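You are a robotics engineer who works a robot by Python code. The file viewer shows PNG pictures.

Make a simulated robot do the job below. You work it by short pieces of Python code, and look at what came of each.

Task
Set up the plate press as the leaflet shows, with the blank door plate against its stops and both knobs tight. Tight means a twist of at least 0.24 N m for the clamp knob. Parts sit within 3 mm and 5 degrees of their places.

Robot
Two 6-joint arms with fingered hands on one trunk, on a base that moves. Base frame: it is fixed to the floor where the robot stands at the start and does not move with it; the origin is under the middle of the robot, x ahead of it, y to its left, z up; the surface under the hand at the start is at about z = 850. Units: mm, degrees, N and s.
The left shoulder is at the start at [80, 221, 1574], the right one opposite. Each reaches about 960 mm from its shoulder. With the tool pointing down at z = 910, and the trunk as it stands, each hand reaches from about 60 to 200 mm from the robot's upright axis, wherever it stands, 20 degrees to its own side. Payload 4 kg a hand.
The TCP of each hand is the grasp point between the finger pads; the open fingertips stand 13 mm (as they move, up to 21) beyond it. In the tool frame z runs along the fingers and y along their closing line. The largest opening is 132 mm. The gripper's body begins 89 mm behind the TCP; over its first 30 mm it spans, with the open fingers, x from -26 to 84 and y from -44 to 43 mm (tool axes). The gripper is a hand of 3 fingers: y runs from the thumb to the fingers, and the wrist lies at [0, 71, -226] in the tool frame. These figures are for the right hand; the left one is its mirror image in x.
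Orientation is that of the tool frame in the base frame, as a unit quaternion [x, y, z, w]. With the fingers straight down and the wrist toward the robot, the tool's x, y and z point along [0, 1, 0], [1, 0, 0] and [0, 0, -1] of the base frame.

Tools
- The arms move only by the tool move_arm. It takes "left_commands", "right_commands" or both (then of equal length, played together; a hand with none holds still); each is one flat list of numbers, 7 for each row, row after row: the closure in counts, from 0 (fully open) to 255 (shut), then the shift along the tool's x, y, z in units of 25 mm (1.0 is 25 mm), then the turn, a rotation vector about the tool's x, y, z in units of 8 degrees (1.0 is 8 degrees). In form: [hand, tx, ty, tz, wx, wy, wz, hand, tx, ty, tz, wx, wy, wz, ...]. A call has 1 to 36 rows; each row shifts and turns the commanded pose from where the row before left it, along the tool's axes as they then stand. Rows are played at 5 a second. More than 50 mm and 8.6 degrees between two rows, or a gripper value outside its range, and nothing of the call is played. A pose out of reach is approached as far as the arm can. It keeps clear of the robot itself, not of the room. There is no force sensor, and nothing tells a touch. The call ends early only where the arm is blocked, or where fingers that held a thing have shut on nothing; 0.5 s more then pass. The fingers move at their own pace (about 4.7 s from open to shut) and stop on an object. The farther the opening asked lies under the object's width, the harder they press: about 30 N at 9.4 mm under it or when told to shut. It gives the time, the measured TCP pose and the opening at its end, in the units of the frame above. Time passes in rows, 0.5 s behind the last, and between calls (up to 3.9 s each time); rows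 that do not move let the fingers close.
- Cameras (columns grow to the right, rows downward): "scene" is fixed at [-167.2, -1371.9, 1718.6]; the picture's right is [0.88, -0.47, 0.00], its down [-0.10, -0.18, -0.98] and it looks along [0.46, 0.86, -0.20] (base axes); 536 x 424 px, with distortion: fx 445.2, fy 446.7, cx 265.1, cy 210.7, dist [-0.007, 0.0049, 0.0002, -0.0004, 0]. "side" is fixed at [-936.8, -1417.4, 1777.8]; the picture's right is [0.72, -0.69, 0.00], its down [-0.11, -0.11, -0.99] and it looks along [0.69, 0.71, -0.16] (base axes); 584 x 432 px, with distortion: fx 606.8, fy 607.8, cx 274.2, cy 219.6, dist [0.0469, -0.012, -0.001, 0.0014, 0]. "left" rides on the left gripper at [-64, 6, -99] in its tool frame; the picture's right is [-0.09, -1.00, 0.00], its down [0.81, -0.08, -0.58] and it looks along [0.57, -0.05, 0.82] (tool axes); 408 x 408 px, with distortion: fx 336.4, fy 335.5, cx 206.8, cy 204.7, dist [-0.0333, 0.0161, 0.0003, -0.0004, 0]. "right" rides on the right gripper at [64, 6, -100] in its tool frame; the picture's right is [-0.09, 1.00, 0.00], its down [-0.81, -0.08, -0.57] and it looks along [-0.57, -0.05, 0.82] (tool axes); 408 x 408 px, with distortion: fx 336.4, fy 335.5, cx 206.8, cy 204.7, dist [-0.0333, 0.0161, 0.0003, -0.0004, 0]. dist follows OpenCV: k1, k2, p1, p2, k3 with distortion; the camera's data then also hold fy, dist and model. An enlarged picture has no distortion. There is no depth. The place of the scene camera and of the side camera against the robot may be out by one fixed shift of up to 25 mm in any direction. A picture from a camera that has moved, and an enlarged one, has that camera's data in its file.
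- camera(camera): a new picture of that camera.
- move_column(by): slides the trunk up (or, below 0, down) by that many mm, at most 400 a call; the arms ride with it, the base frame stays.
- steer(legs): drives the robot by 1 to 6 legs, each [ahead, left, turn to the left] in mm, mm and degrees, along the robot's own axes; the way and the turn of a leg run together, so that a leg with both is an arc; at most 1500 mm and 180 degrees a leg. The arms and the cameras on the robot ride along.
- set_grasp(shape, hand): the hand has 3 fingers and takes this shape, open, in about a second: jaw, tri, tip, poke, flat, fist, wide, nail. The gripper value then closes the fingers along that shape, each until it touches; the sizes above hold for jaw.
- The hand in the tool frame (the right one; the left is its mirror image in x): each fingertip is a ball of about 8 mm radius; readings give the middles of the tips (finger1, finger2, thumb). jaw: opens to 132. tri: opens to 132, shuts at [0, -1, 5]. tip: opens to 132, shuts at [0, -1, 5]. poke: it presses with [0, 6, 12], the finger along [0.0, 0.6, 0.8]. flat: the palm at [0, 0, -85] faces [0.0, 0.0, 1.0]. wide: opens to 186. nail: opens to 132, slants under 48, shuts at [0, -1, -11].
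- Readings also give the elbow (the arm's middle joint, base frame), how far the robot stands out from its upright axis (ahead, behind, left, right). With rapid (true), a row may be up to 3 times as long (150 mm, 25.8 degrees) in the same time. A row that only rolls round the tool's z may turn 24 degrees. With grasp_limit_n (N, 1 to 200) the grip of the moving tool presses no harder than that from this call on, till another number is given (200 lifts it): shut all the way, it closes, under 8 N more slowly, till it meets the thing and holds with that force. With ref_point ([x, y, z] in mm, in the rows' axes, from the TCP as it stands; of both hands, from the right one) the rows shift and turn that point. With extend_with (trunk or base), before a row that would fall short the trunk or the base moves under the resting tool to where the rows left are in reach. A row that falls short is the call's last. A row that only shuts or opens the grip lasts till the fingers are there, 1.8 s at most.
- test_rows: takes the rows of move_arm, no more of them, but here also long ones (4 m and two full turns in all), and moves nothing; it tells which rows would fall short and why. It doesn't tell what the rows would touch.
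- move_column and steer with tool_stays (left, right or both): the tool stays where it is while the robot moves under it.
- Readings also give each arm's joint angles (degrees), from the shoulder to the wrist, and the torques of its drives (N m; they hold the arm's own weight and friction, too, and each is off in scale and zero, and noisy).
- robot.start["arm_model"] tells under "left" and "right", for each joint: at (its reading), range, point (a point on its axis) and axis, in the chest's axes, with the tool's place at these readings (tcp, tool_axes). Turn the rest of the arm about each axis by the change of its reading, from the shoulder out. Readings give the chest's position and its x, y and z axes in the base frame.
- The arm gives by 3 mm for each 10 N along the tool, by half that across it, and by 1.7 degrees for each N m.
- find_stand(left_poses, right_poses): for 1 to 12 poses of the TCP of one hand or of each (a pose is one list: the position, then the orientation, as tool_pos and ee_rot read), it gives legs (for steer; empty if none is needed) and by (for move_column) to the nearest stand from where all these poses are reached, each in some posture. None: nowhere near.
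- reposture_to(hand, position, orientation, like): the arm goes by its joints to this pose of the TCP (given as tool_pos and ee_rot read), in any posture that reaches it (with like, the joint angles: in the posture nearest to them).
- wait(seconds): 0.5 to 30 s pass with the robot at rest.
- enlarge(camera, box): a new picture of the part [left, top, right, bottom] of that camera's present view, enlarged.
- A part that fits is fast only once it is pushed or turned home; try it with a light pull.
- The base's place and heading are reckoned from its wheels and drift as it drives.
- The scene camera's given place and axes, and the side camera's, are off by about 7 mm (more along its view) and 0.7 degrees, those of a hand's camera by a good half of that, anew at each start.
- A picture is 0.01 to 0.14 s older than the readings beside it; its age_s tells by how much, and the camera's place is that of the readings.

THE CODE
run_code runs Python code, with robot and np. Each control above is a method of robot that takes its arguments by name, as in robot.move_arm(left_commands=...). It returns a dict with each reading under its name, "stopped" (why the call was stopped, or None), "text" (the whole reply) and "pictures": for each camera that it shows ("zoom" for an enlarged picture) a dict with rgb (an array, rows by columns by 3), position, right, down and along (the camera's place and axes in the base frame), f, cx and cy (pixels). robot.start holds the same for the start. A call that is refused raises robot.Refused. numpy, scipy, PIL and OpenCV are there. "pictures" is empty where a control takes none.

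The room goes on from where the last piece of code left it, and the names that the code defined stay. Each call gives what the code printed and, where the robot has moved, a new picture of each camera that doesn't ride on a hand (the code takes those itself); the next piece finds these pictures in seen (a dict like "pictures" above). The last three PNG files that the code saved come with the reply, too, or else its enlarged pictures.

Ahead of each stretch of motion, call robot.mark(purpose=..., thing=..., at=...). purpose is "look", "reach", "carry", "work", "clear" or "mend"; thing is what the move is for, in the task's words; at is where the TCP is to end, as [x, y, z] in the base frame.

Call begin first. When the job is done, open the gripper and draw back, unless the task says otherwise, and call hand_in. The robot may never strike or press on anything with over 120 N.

Request:
begin()

```text
The code runs in /workdir/runs/start0.
time: 0.0
left_tool_pos: [442.6, 595.1, 985.5]
left_ee_rot: [0.707, 0.707, -0.001, 0.001]
left_gripper_width: 132.3
left_shape: jaw
left_fingertips: [[-11.6, 74.0, 4.6], [11.8, 74.2, 4.9], [-0.2, -75.1, 4.8]]
left_joint angles: [40.9, 31.8, 0.0, 54.3, -27.7, -115.5, -46.3]
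left_joint torques: [-1.4, 18.71, -0.68, 7.65, -0.28, -0.32, 0.04]
left_elbow: [253.7, 372.2, 1275.0]
right_tool_pos: [589.2, -27.8, 986.6]
right_ee_rot: [0.708, 0.707, 0.0, -0.001]
right_gripper_width: 132.0
right_shape: jaw
right_fingertips: [[12.3, 73.7, 4.7], [-11.8, 73.8, 5.2], [0.1, -75.5, 3.9]]
right_joint angles: [-18.4, 42.3, 0.0, 35.7, 13.0, -115.8, 20.1]
right_joint torques: [-1.56, 21.64, 0.16, 6.36, 0.31, -0.4, 0.27]
right_elbow: [347.1, -134.2, 1320.0]
trunk travel left (down, up): [-826.0, 14.0]
robot x, y, heading: [2.5, 1.6, 0.0]
stands out: [723.0, 290.0, 651.0, 309.0]
chest position: [4.5, 1.3, 1574.3]
chest axes: [[1.0, 0.0, -0.0031], [0.0, 1.0, -0.0016], [0.0031, 0.0016, 1.0]]
at 0 s; pictures: scene, side
```

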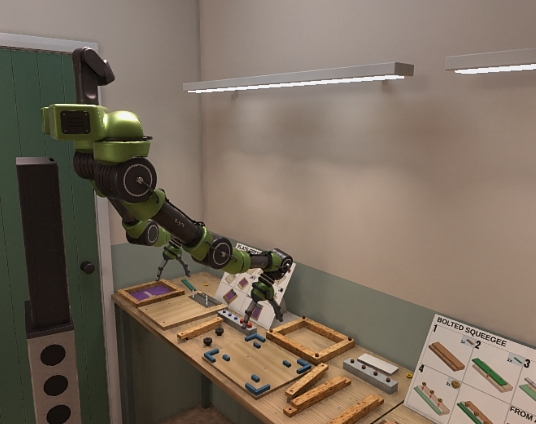

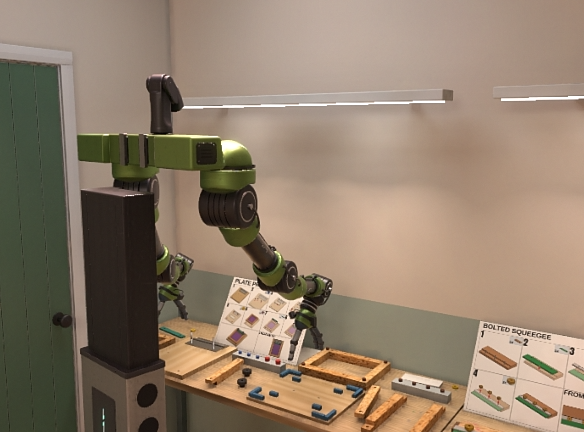

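```python
from PIL import Image
def sv(p,name,scale=1):
    im=Image.fromarray(np.asarray(p['rgb']).astype(np.uint8))
    if scale!=1: im=im.resize((int(im.width*scale),int(im.height*scale)),Image.LANCZOS)
    im.save(name)
r=robot.enlarge(camera='side',box=[205,265,315,375]); print(r['text']); print(r['pictures'].keys())
z=r['pictures']['zoom']; print({k:v for k,v in z.items() if k!='rgb'}, z['rgb'].shape)
sv(z,'a.png')
r=robot.enlarge(camera='scene',box=[105,235,305,385]); sv(r['pictures']['zoom'],'b.png')
r=robot.enlarge(camera='side',box=[140,290,300,410]); sv(r['pictures']['zoom'],'c.png')
print(robot.start.keys()); print(robot.start['arm_model'])
```

```text
3.99 times; it has an f, cx and cy of its own
dict_keys(['zoom'])
{'position': array([ -936.8, -1417.4,  1777.8]), 'right': array([ 0.7205, -0.6935,  0.    ]), 'down': array([-0.1084, -0.1126, -0.9877]), 'along': array([ 0.685 ,  0.7116, -0.1563]), 'f': 2419.6, 'cx': 348.5, 'cy': -180.9, 'age_s': 0.042} (436, 584, 3)
dict_keys(['stopped', 'text', 'time', 'left_tool_pos', 'left_ee_rot', 'left_gripper_width', 'left_shape', 'left_fingertips', 'left_joint angles', 'left_joint torques', 'left_elbow', 'right_tool_pos', 'right_ee_rot', 'right_gripper_width', 'right_shape', 'right_fingertips', 'right_joint angles', 'right_joint torques', 'right_elbow', 'trunk travel left (down, up)', 'robot x, y, heading', 'stands out', 'chest position', 'chest axes', 'pictures', 'arm_model'])
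{'left': {'at': [40.85, 31.79, 0.0, 54.28, -27.72, -115.51, -46.33], 'range': [[-107.0, 107.0], [-66.0, 124.0], [0.0, 0.0], [2.0, 147.0], [-164.0, 164.0], [-115.0, 115.0], [-172.0, 172.0]], 'point': [[74.8, 218.2, 104.3], [75.1, 218.4, 0.7], [120.3, 257.3, -94.7], [249.9, 369.2, -297.3], [330.6, 438.9, -342.3], [506.2, 590.7, -357.4], [461.5, 590.9, -411.3]], 'axis': [[-0.0031, -0.0016, 1.0], [0.6541, -0.7564, 0.0008], [0.0, 0.0, 0.0], [0.6541, -0.7564, 0.0008], [-0.7548, -0.6527, 0.0652], [0.5564, -0.6897, -0.4634], [0.6387, -0.0019, 0.7695]], 'slides': [False, False, False, False, False, False, False], 'tcp': [436.7, 591.3, -583.4], 'tool_axes': [[0.0004, 1.0, 0.0021], [1.0, -0.0004, 0.0054], [0.0054, 0.0021, -1.0]]}, 'right': {'at': [-18.41, 42.34, 0.0, 35.65, 13.02, -115.81, 20.06], 'range': [[-107.0, 107.0], [-66.0, 124.0], [0.0, 0.0], [2.0, 147.0], [-164.0, 164.0], [-115.0, 115.0], [-172.0, 172.0]], 'point': [[74.8, -223.4, 103.6], [75.1, -223.3, 0.0], [147.3, -199.2, -82.9], [342.2, -134.3, -250.6], [436.4, -102.9, -310.2], [652.4, -31.0, -357.8], [607.7, -30.9, -411.7]], 'axis': [[0.0031, 0.0016, -1.0], [0.3158, -0.9488, -0.0005], [0.0, 0.0, 0.0], [0.3158, -0.9488, -0.0005], [0.9287, 0.3092, -0.2048], [0.2639, -0.9389, -0.221], [-0.639, 0.0015, -0.7692]], 'slides': [False, False, False, False, False, False, False], 'tcp': [582.8, -30.5, -583.8], 'tool_axes': [[0.0, 1.0, 0.002], [1.0, 0.0, 0.0049], [0.0049, 0.002, -1.0]]}}
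at 0 s; pictures: a.png, b.png, c.png
```

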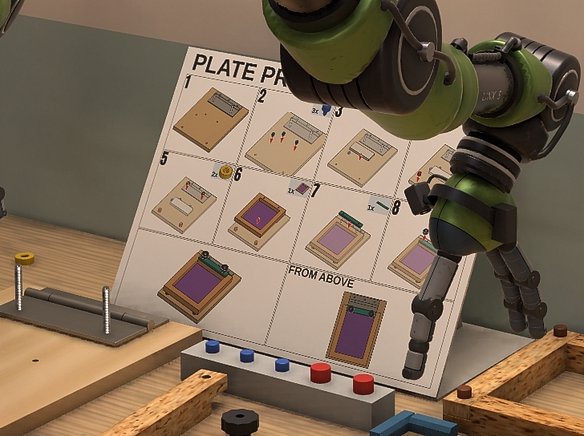

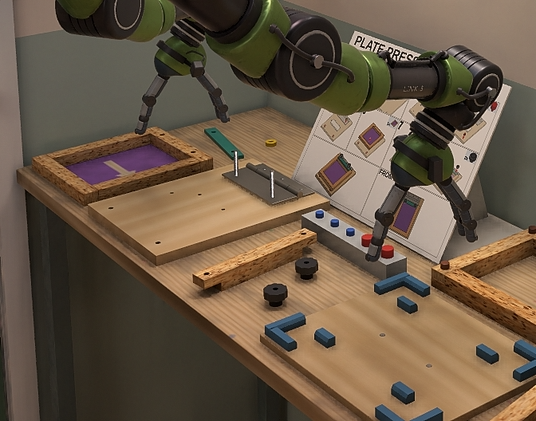

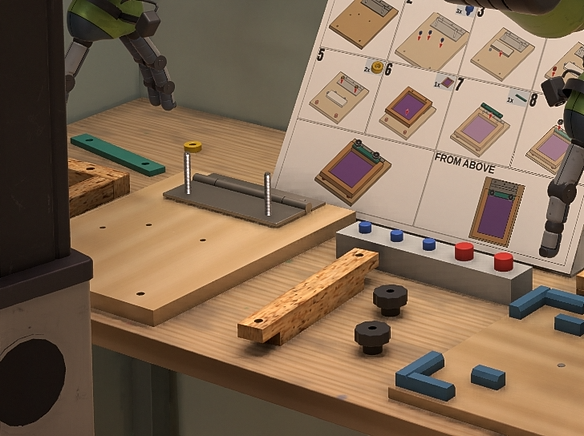

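```python
r=robot.camera(camera='left'); L0=r['pictures']['left']; sv(L0,'a.png',2)
r=robot.camera(camera='right'); R0=r['pictures']['right']; sv(R0,'b.png',2)
print({k:v for k,v in R0.items() if k!='rgb'})
r=robot.enlarge(camera='side',box=[215,275,310,340]); sv(r['pictures']['zoom'],'c.png',2)
```

```text
{'position': array([ 594.9,   38.4, 1085.3]), 'right': array([ 0.9958, -0.092 , -0.001 ]), 'down': array([-0.0745, -0.8134,  0.5768]), 'along': array([-0.0539, -0.5744, -0.8168]), 'f': 336.4, 'cx': 206.8, 'cy': 204.7, 'fy': 335.5, 'dist': array([-0.0333,  0.0161,  0.0003, -0.0004,  0.    ]), 'model': 'radial', 'age_s': 0.029}
at 0 s; pictures: a.png, b.png, c.png
```

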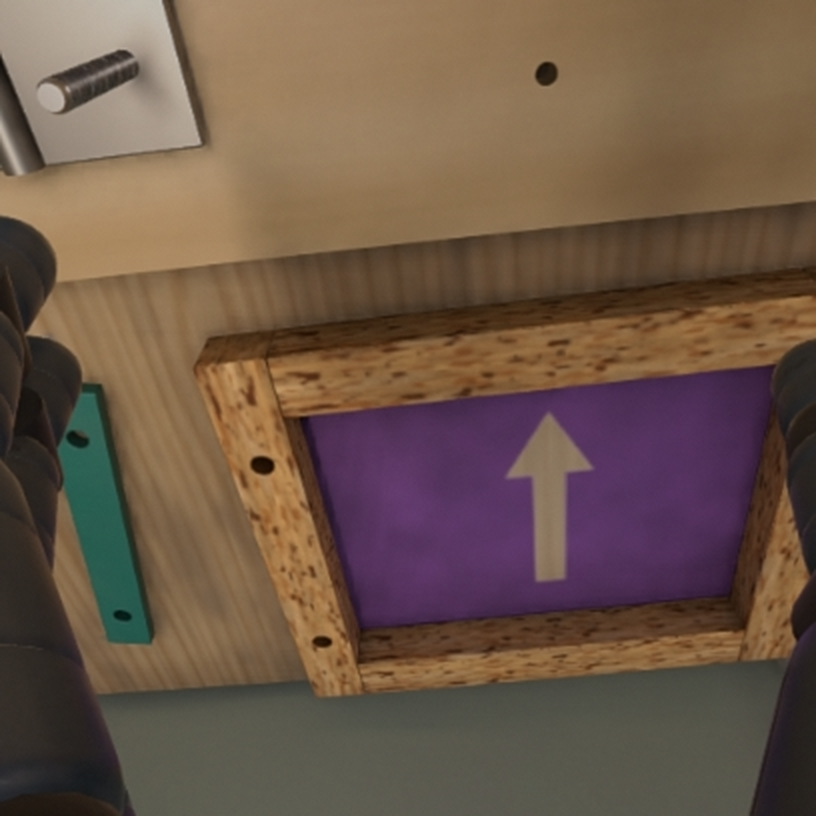

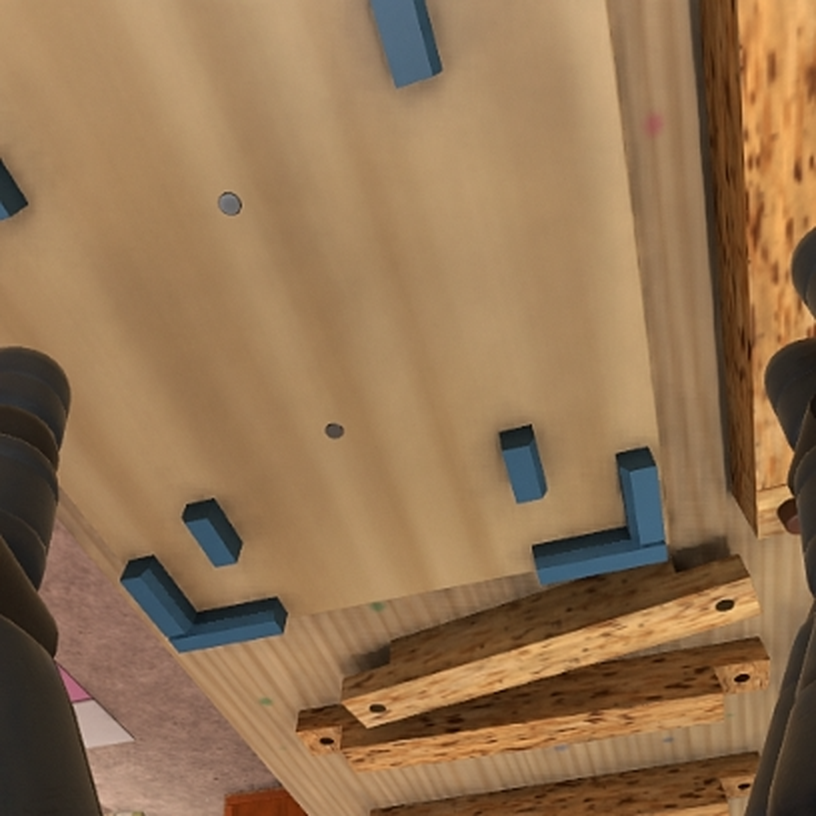

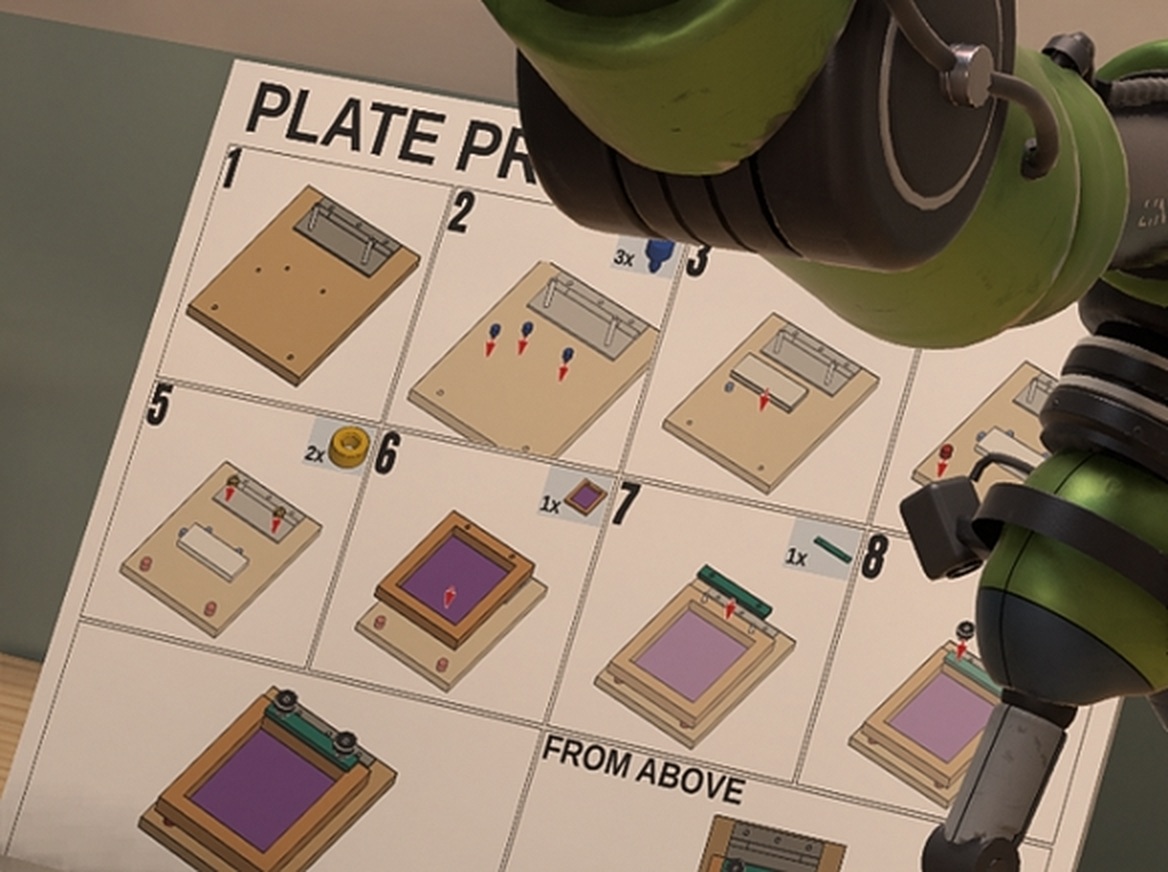

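```python
def zoom(cam,box,name=None,scale=2):
    r=robot.enlarge(camera=cam,box=box); z=r['pictures']['zoom']
    if name: sv(z,name,scale)
    return z
zoom('side',[370,350,500,425],'a.png')
zoom('scene',[325,330,445,420],'b.png')
zoom('scene',[215,240,305,310],'c.png')
```

```text
at 0 s; pictures: a.png, b.png, c.png
```

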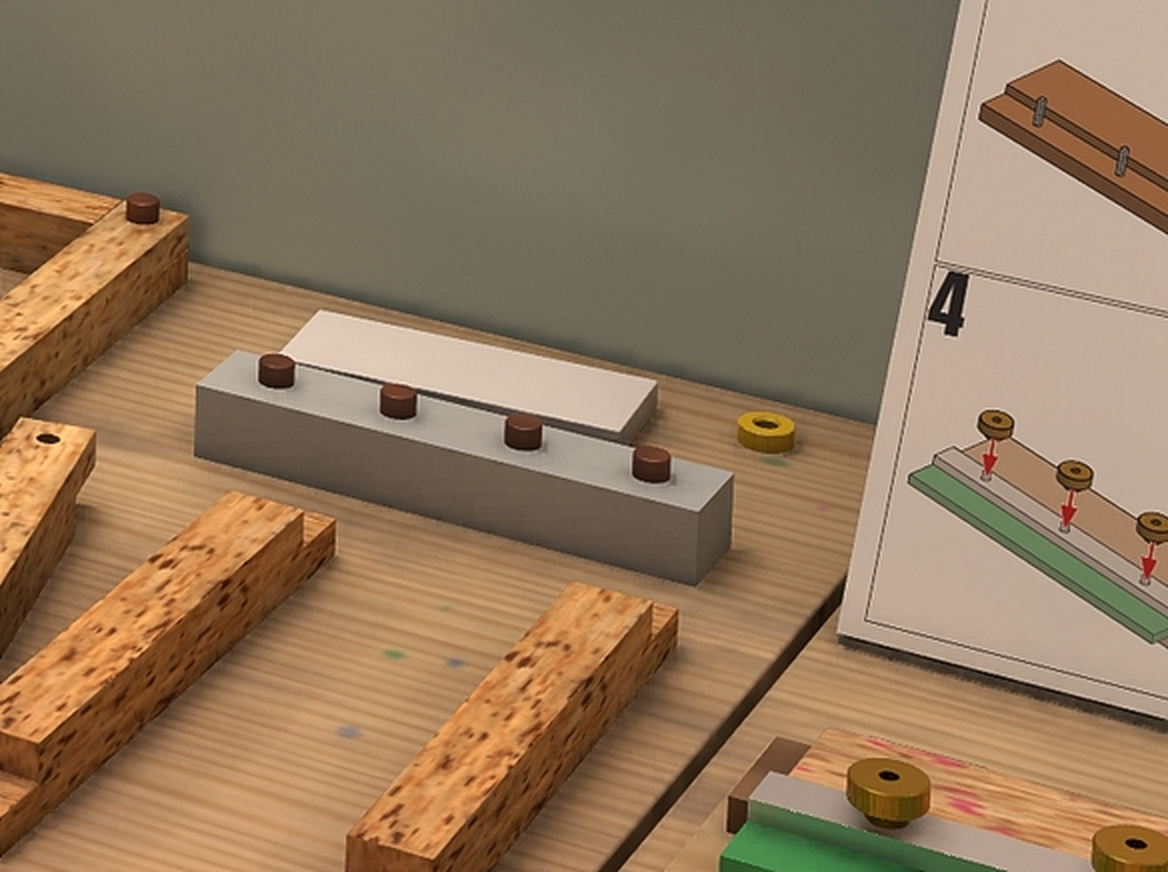

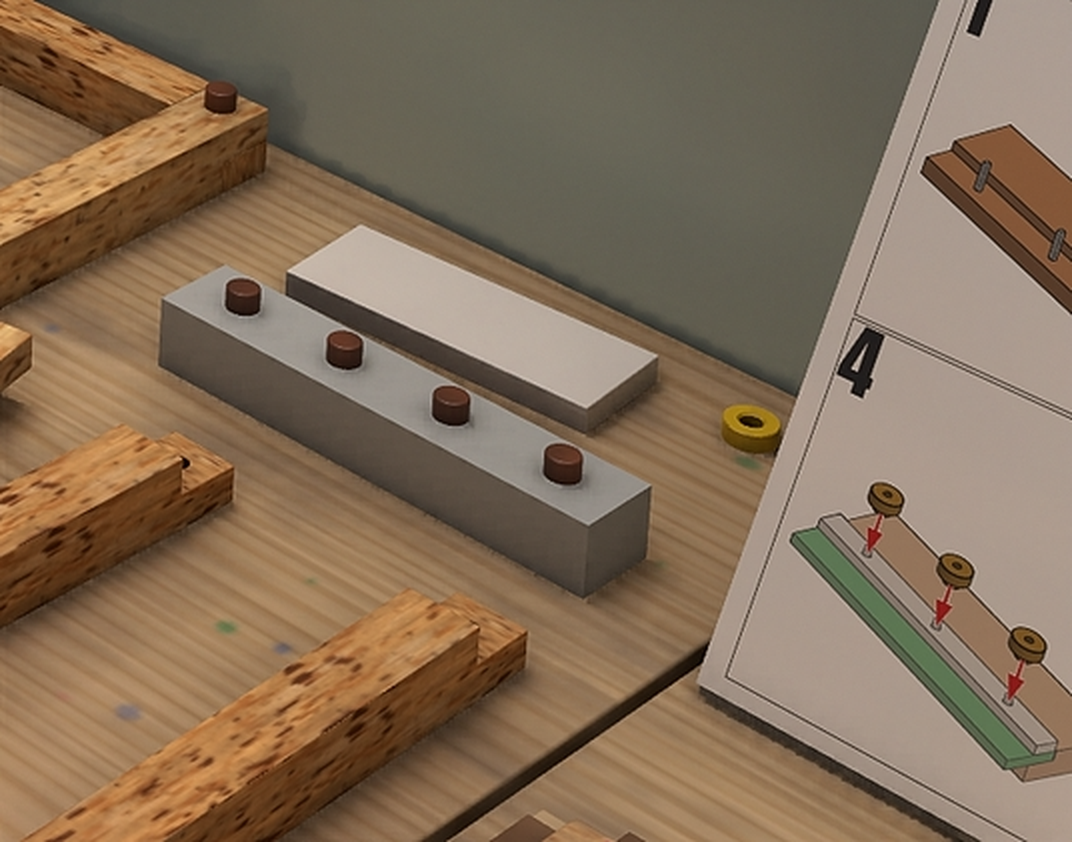

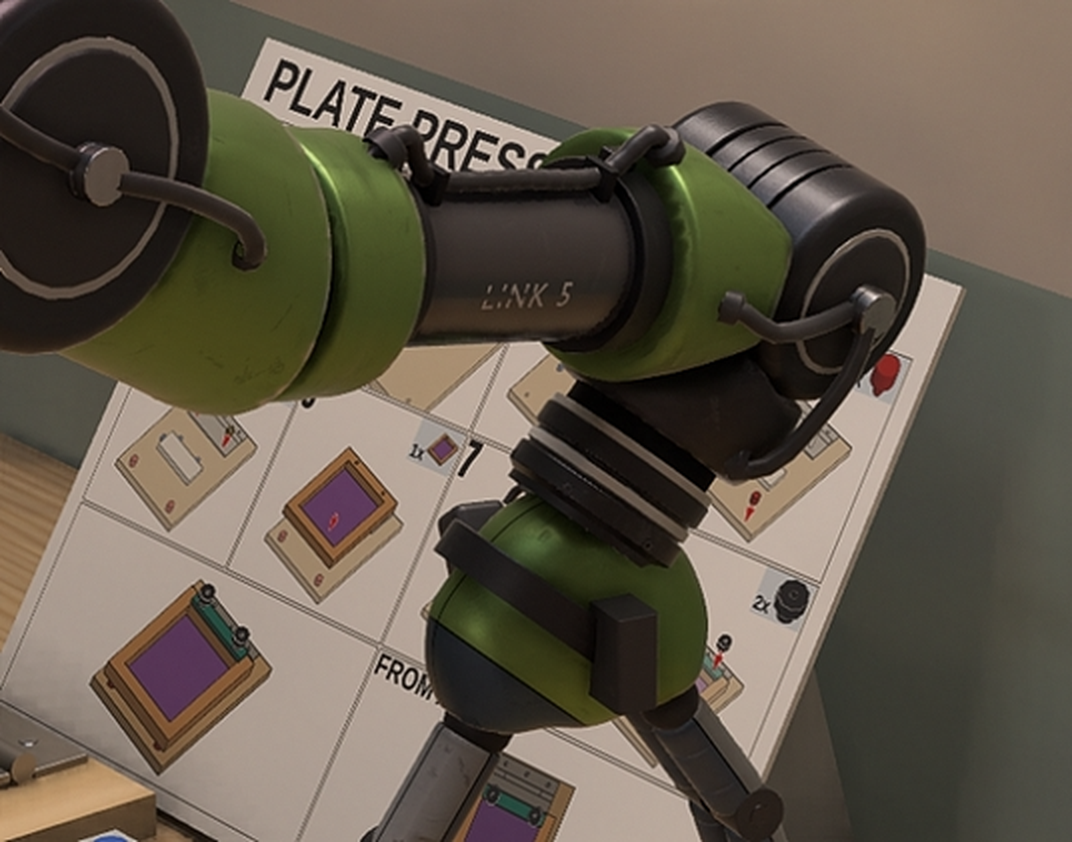

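```python
Z={}
Z['s_board']=zoom('scene',[135,275,230,345],'a.png')
Z['d_board']=zoom('side',[150,320,248,392],'b.png')
Z['s_left']=zoom('scene',[108,265,198,335],'c.png')
```

```text
at 0 s; pictures: a.png, b.png, c.png
```

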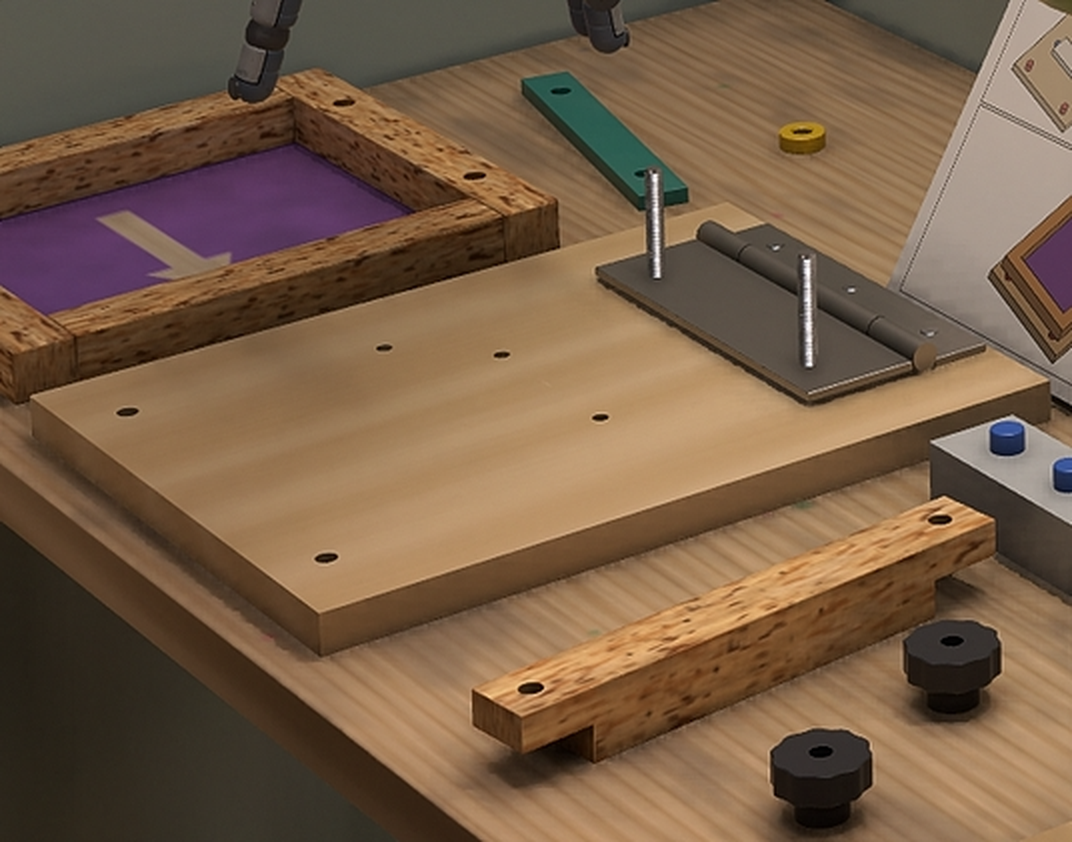

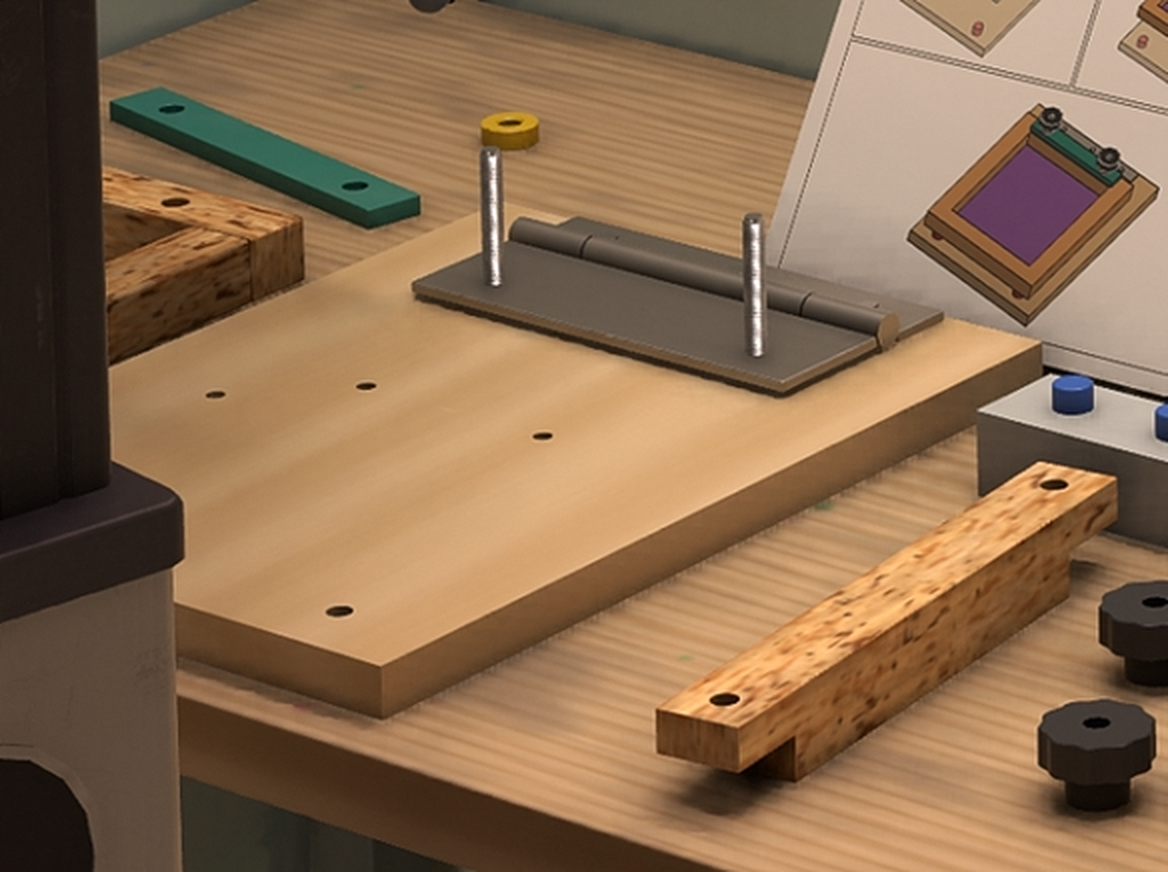

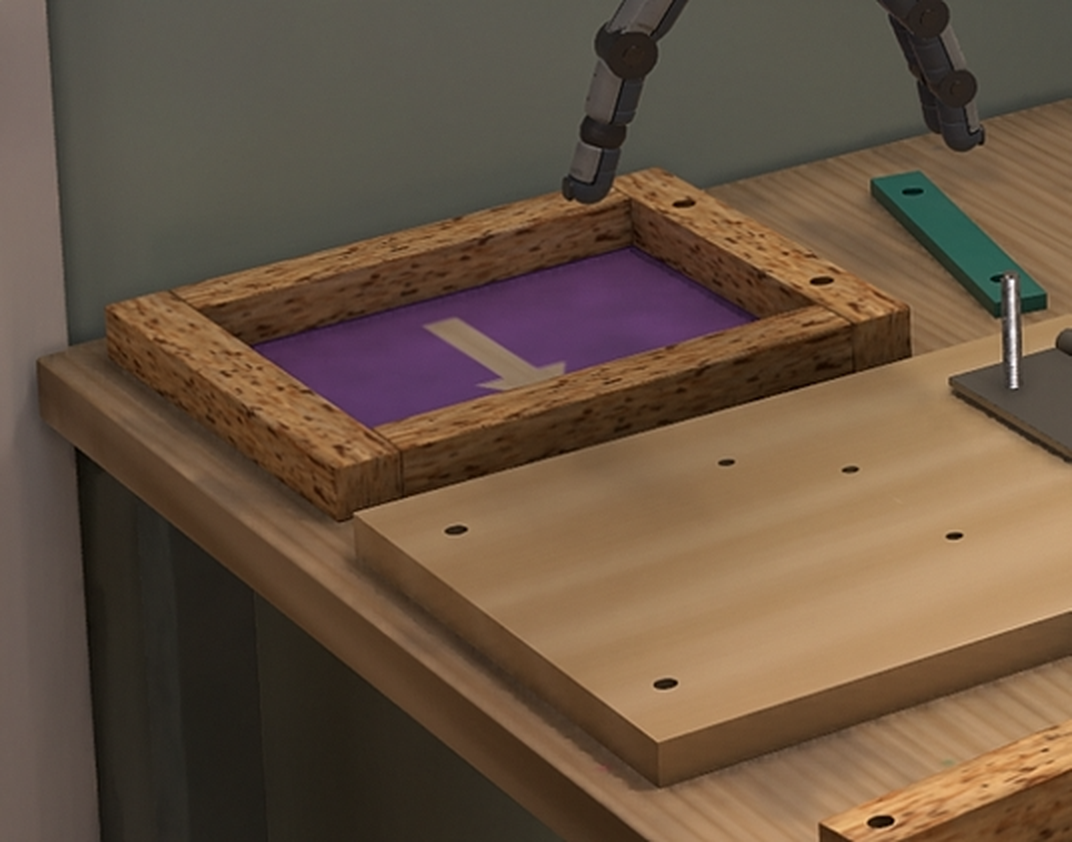

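```python
Z['s_rack']=zoom('scene',[180,290,270,360],'a.png')
Z['d_rack']=zoom('side',[205,330,303,402],'b.png')
Z['d_leaf']=zoom('side',[215,300,312,372],'c.png')
```

```text
at 0 s; pictures: a.png, b.png, c.png
```

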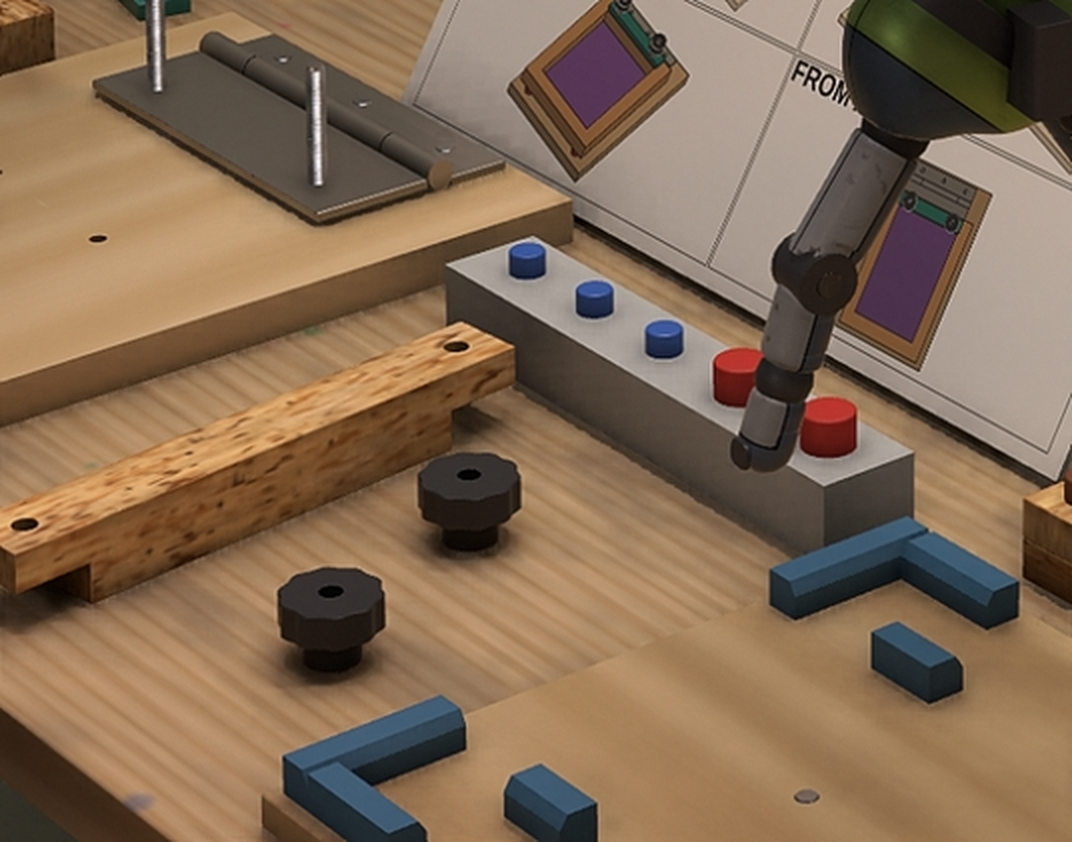

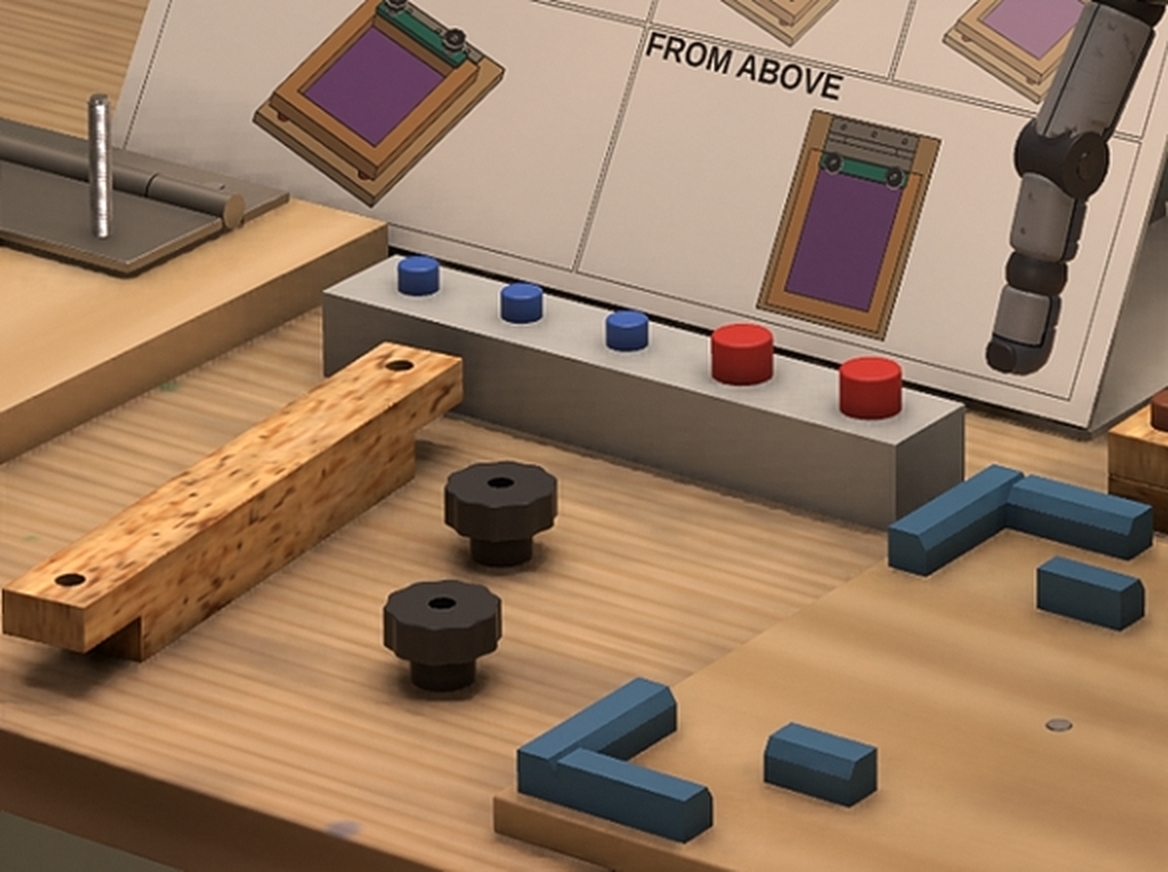

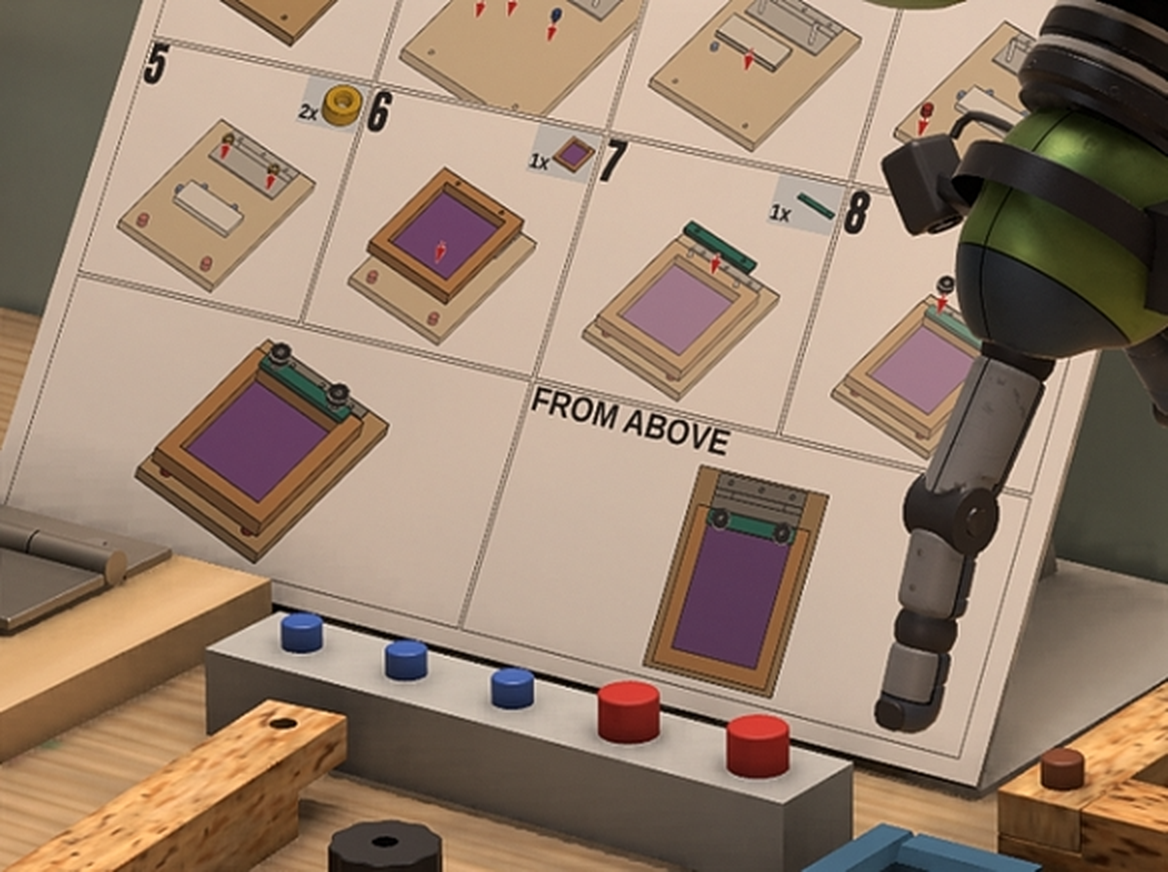

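```python
import cv2
from scipy.spatial.transform import Rotation as Rot
from scipy.optimize import least_squares
def camR(p):
    M=np.array([p['right'],p['down'],p['along']],float).T
    u,s,vt=np.linalg.svd(M); return u@vt
def norm_xy(p,uv,scale=2):
    u=(uv[0]+0.5)/scale-0.5; v=(uv[1]+0.5)/scale-0.5
    fx=p['f']; fy=p.get('fy',fx)
    if 'dist' in p and p['dist'] is not None:
        K=np.array([[fx,0,p['cx']],[0,fy,p['cy']],[0,0,1]])
        return cv2.undistortPoints(np.array([[[u,v]]],float),K,np.array(p['dist'],float))[0,0]
    return np.array([(u-p['cx'])/fx,(v-p['cy'])/fy])
def ray(p,uv,scale=2):
    n=norm_xy(p,uv,scale); d=camR(p)@np.array([n[0],n[1],1]); return np.array(p['position'],float),d/np.linalg.norm(d)
def tri(rays):
    A=np.zeros((3,3));b=np.zeros(3)
    for o,d in rays:
        P=np.eye(3)-np.outer(d,d);A+=P;b+=P@o
    x=np.linalg.solve(A,b)
    return x,[round(float(np.linalg.norm(np.cross(x-o,d))),1) for o,d in rays]
def onz(r,z):
    o,d=r; return o+d*(z-o[2])/d[2]
np.set_printoptions(precision=1,suppress=True,linewidth=160)
S={'A':(384,348),'B':(502,354),'C':(600,417),'RL':(127,411),'RR':(326,557),'SLt':(653,171),'SLb':(656,277),'SRt':(806,257),'SRb':(809,366),'Y1':(802,131),'G1':(561,91),'G2':(643,173),'F1':(343,102),'F2':(474,176),'BcT':(320,612),'BcB':(320,655),'K1':(952,640),'K2':(820,751),'W1':(531,688),'W2':(939,519),'HFL':(596,267),'HFR':(809,394)}
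D={'A':(215,394),'B':(366,386),'C':(542,436),'RR':(340,611),'SLt':(490,150),'SLb':(494,285),'SRt':(752,216),'SRb':(757,354),'Y1':(510,122),'G1':(171,109),'G2':(355,186),'F2':(176,202),'BcT':(382,666),'BcB':(382,717),'K1':(1155,602),'K2':(1096,722),'W1':(725,699),'W2':(1053,484),'HFL':(412,284),'HFR':(783,382)}
Lc={'A':(546,73),'SLt':(52,96),'G1':(122,615),'G2':(77,438),'F1':(322,642),'F2':(262,465),'HFL':(201,146)}
for k in S:
    if k in D:
        print(k,*tri([ray(Z['s_board'],S[k]),ray(Z['d_board'],D[k])]))
print()
for k in Lc:
    print(k,*tri([ray(Z['s_board'],S[k]),ray(L0,Lc[k])]))
```

```text
A [348.2 522.6 887.9] [1.9, 1.9]
B [388.7 494.3 887.7] [2.0, 2.0]
C [404.5 418.2 887.4] [1.8, 1.8]
RR [275.4 347.9 886.8] [2.1, 2.1]
SLt [466.6 529.3 940.6] [1.1, 1.1]
SLb [466.  528.1 893.5] [1.8, 1.8]
SRt [491.1 416.2 939.7] [0.4, 0.4]
SRb [490.4 414.1 893.2] [1.3, 1.3]
Y1 [591.8 690.2 880.4] [1.7, 1.7]
G1 [510.7 791.5 880.1] [2.1, 2.1]
G2 [509.6 672.3 881.1] [2.1, 2.1]
F2 [431.6 669.5 895.2] [2.0, 2.0]
BcT [261.6 306.5 886. ] [2.1, 2.1]
BcB [260.6 305.6 870.1] [1.9, 1.9]
K1 [450.5 168.1 892.4] [1.3, 1.3]
K2 [380.1 114.4 892. ] [1.3, 1.3]
W1 [304.6 193.9 897.3] [1.5, 1.5]
W2 [478.7 248.8 898.8] [1.2, 1.2]
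HFL [447.1 549.7 893.3] [2.2, 2.2]
HFR [480.3 387.5 893.6] [1.4, 1.4]

A [384.5 568.1 861.3] [23.9, 23.9]
SLt [498.1 564.1 935. ] [21.0, 21.0]
G1 [533.7 790.2 887.5] [23.5, 23.5]
G2 [537.1 691.4 883. ] [22.3, 22.3]
F1 [455.1 892.8 842.5] [23.0, 23.0]
F2 [471.9 719.4 873.1] [24.7, 24.7]
HFL [483.  588.2 881.9] [23.1, 23.1]
at 0 s; pictures: none, as the robot has not moved
```

```python
for k,z in [('A',868),('SLt',922),('G1',858),('G2',858),('F1',875),('F2',875),('HFL',874)]:
    print(k,onz(ray(L0,Lc[k]),z))
Z['s_jig']=zoom('scene',[225,340,335,420],'a.png')
Z['d_jig']=zoom('side',[275,355,395,432],'b.png')
Z['d_fing']=zoom('side',[140,275,238,347],'c.png')
```

```text
A [408.6 558.4 868. ]
SLt [527.4 565.9 922. ]
G1 [575.9 834.  858. ]
G2 [576.3 716.1 858. ]
F1 [469.2 823.  875. ]
F2 [494.7 709.2 875. ]
HFL [508.6 586.7 874. ]
at 0 s; pictures: a.png, b.png, c.png
```

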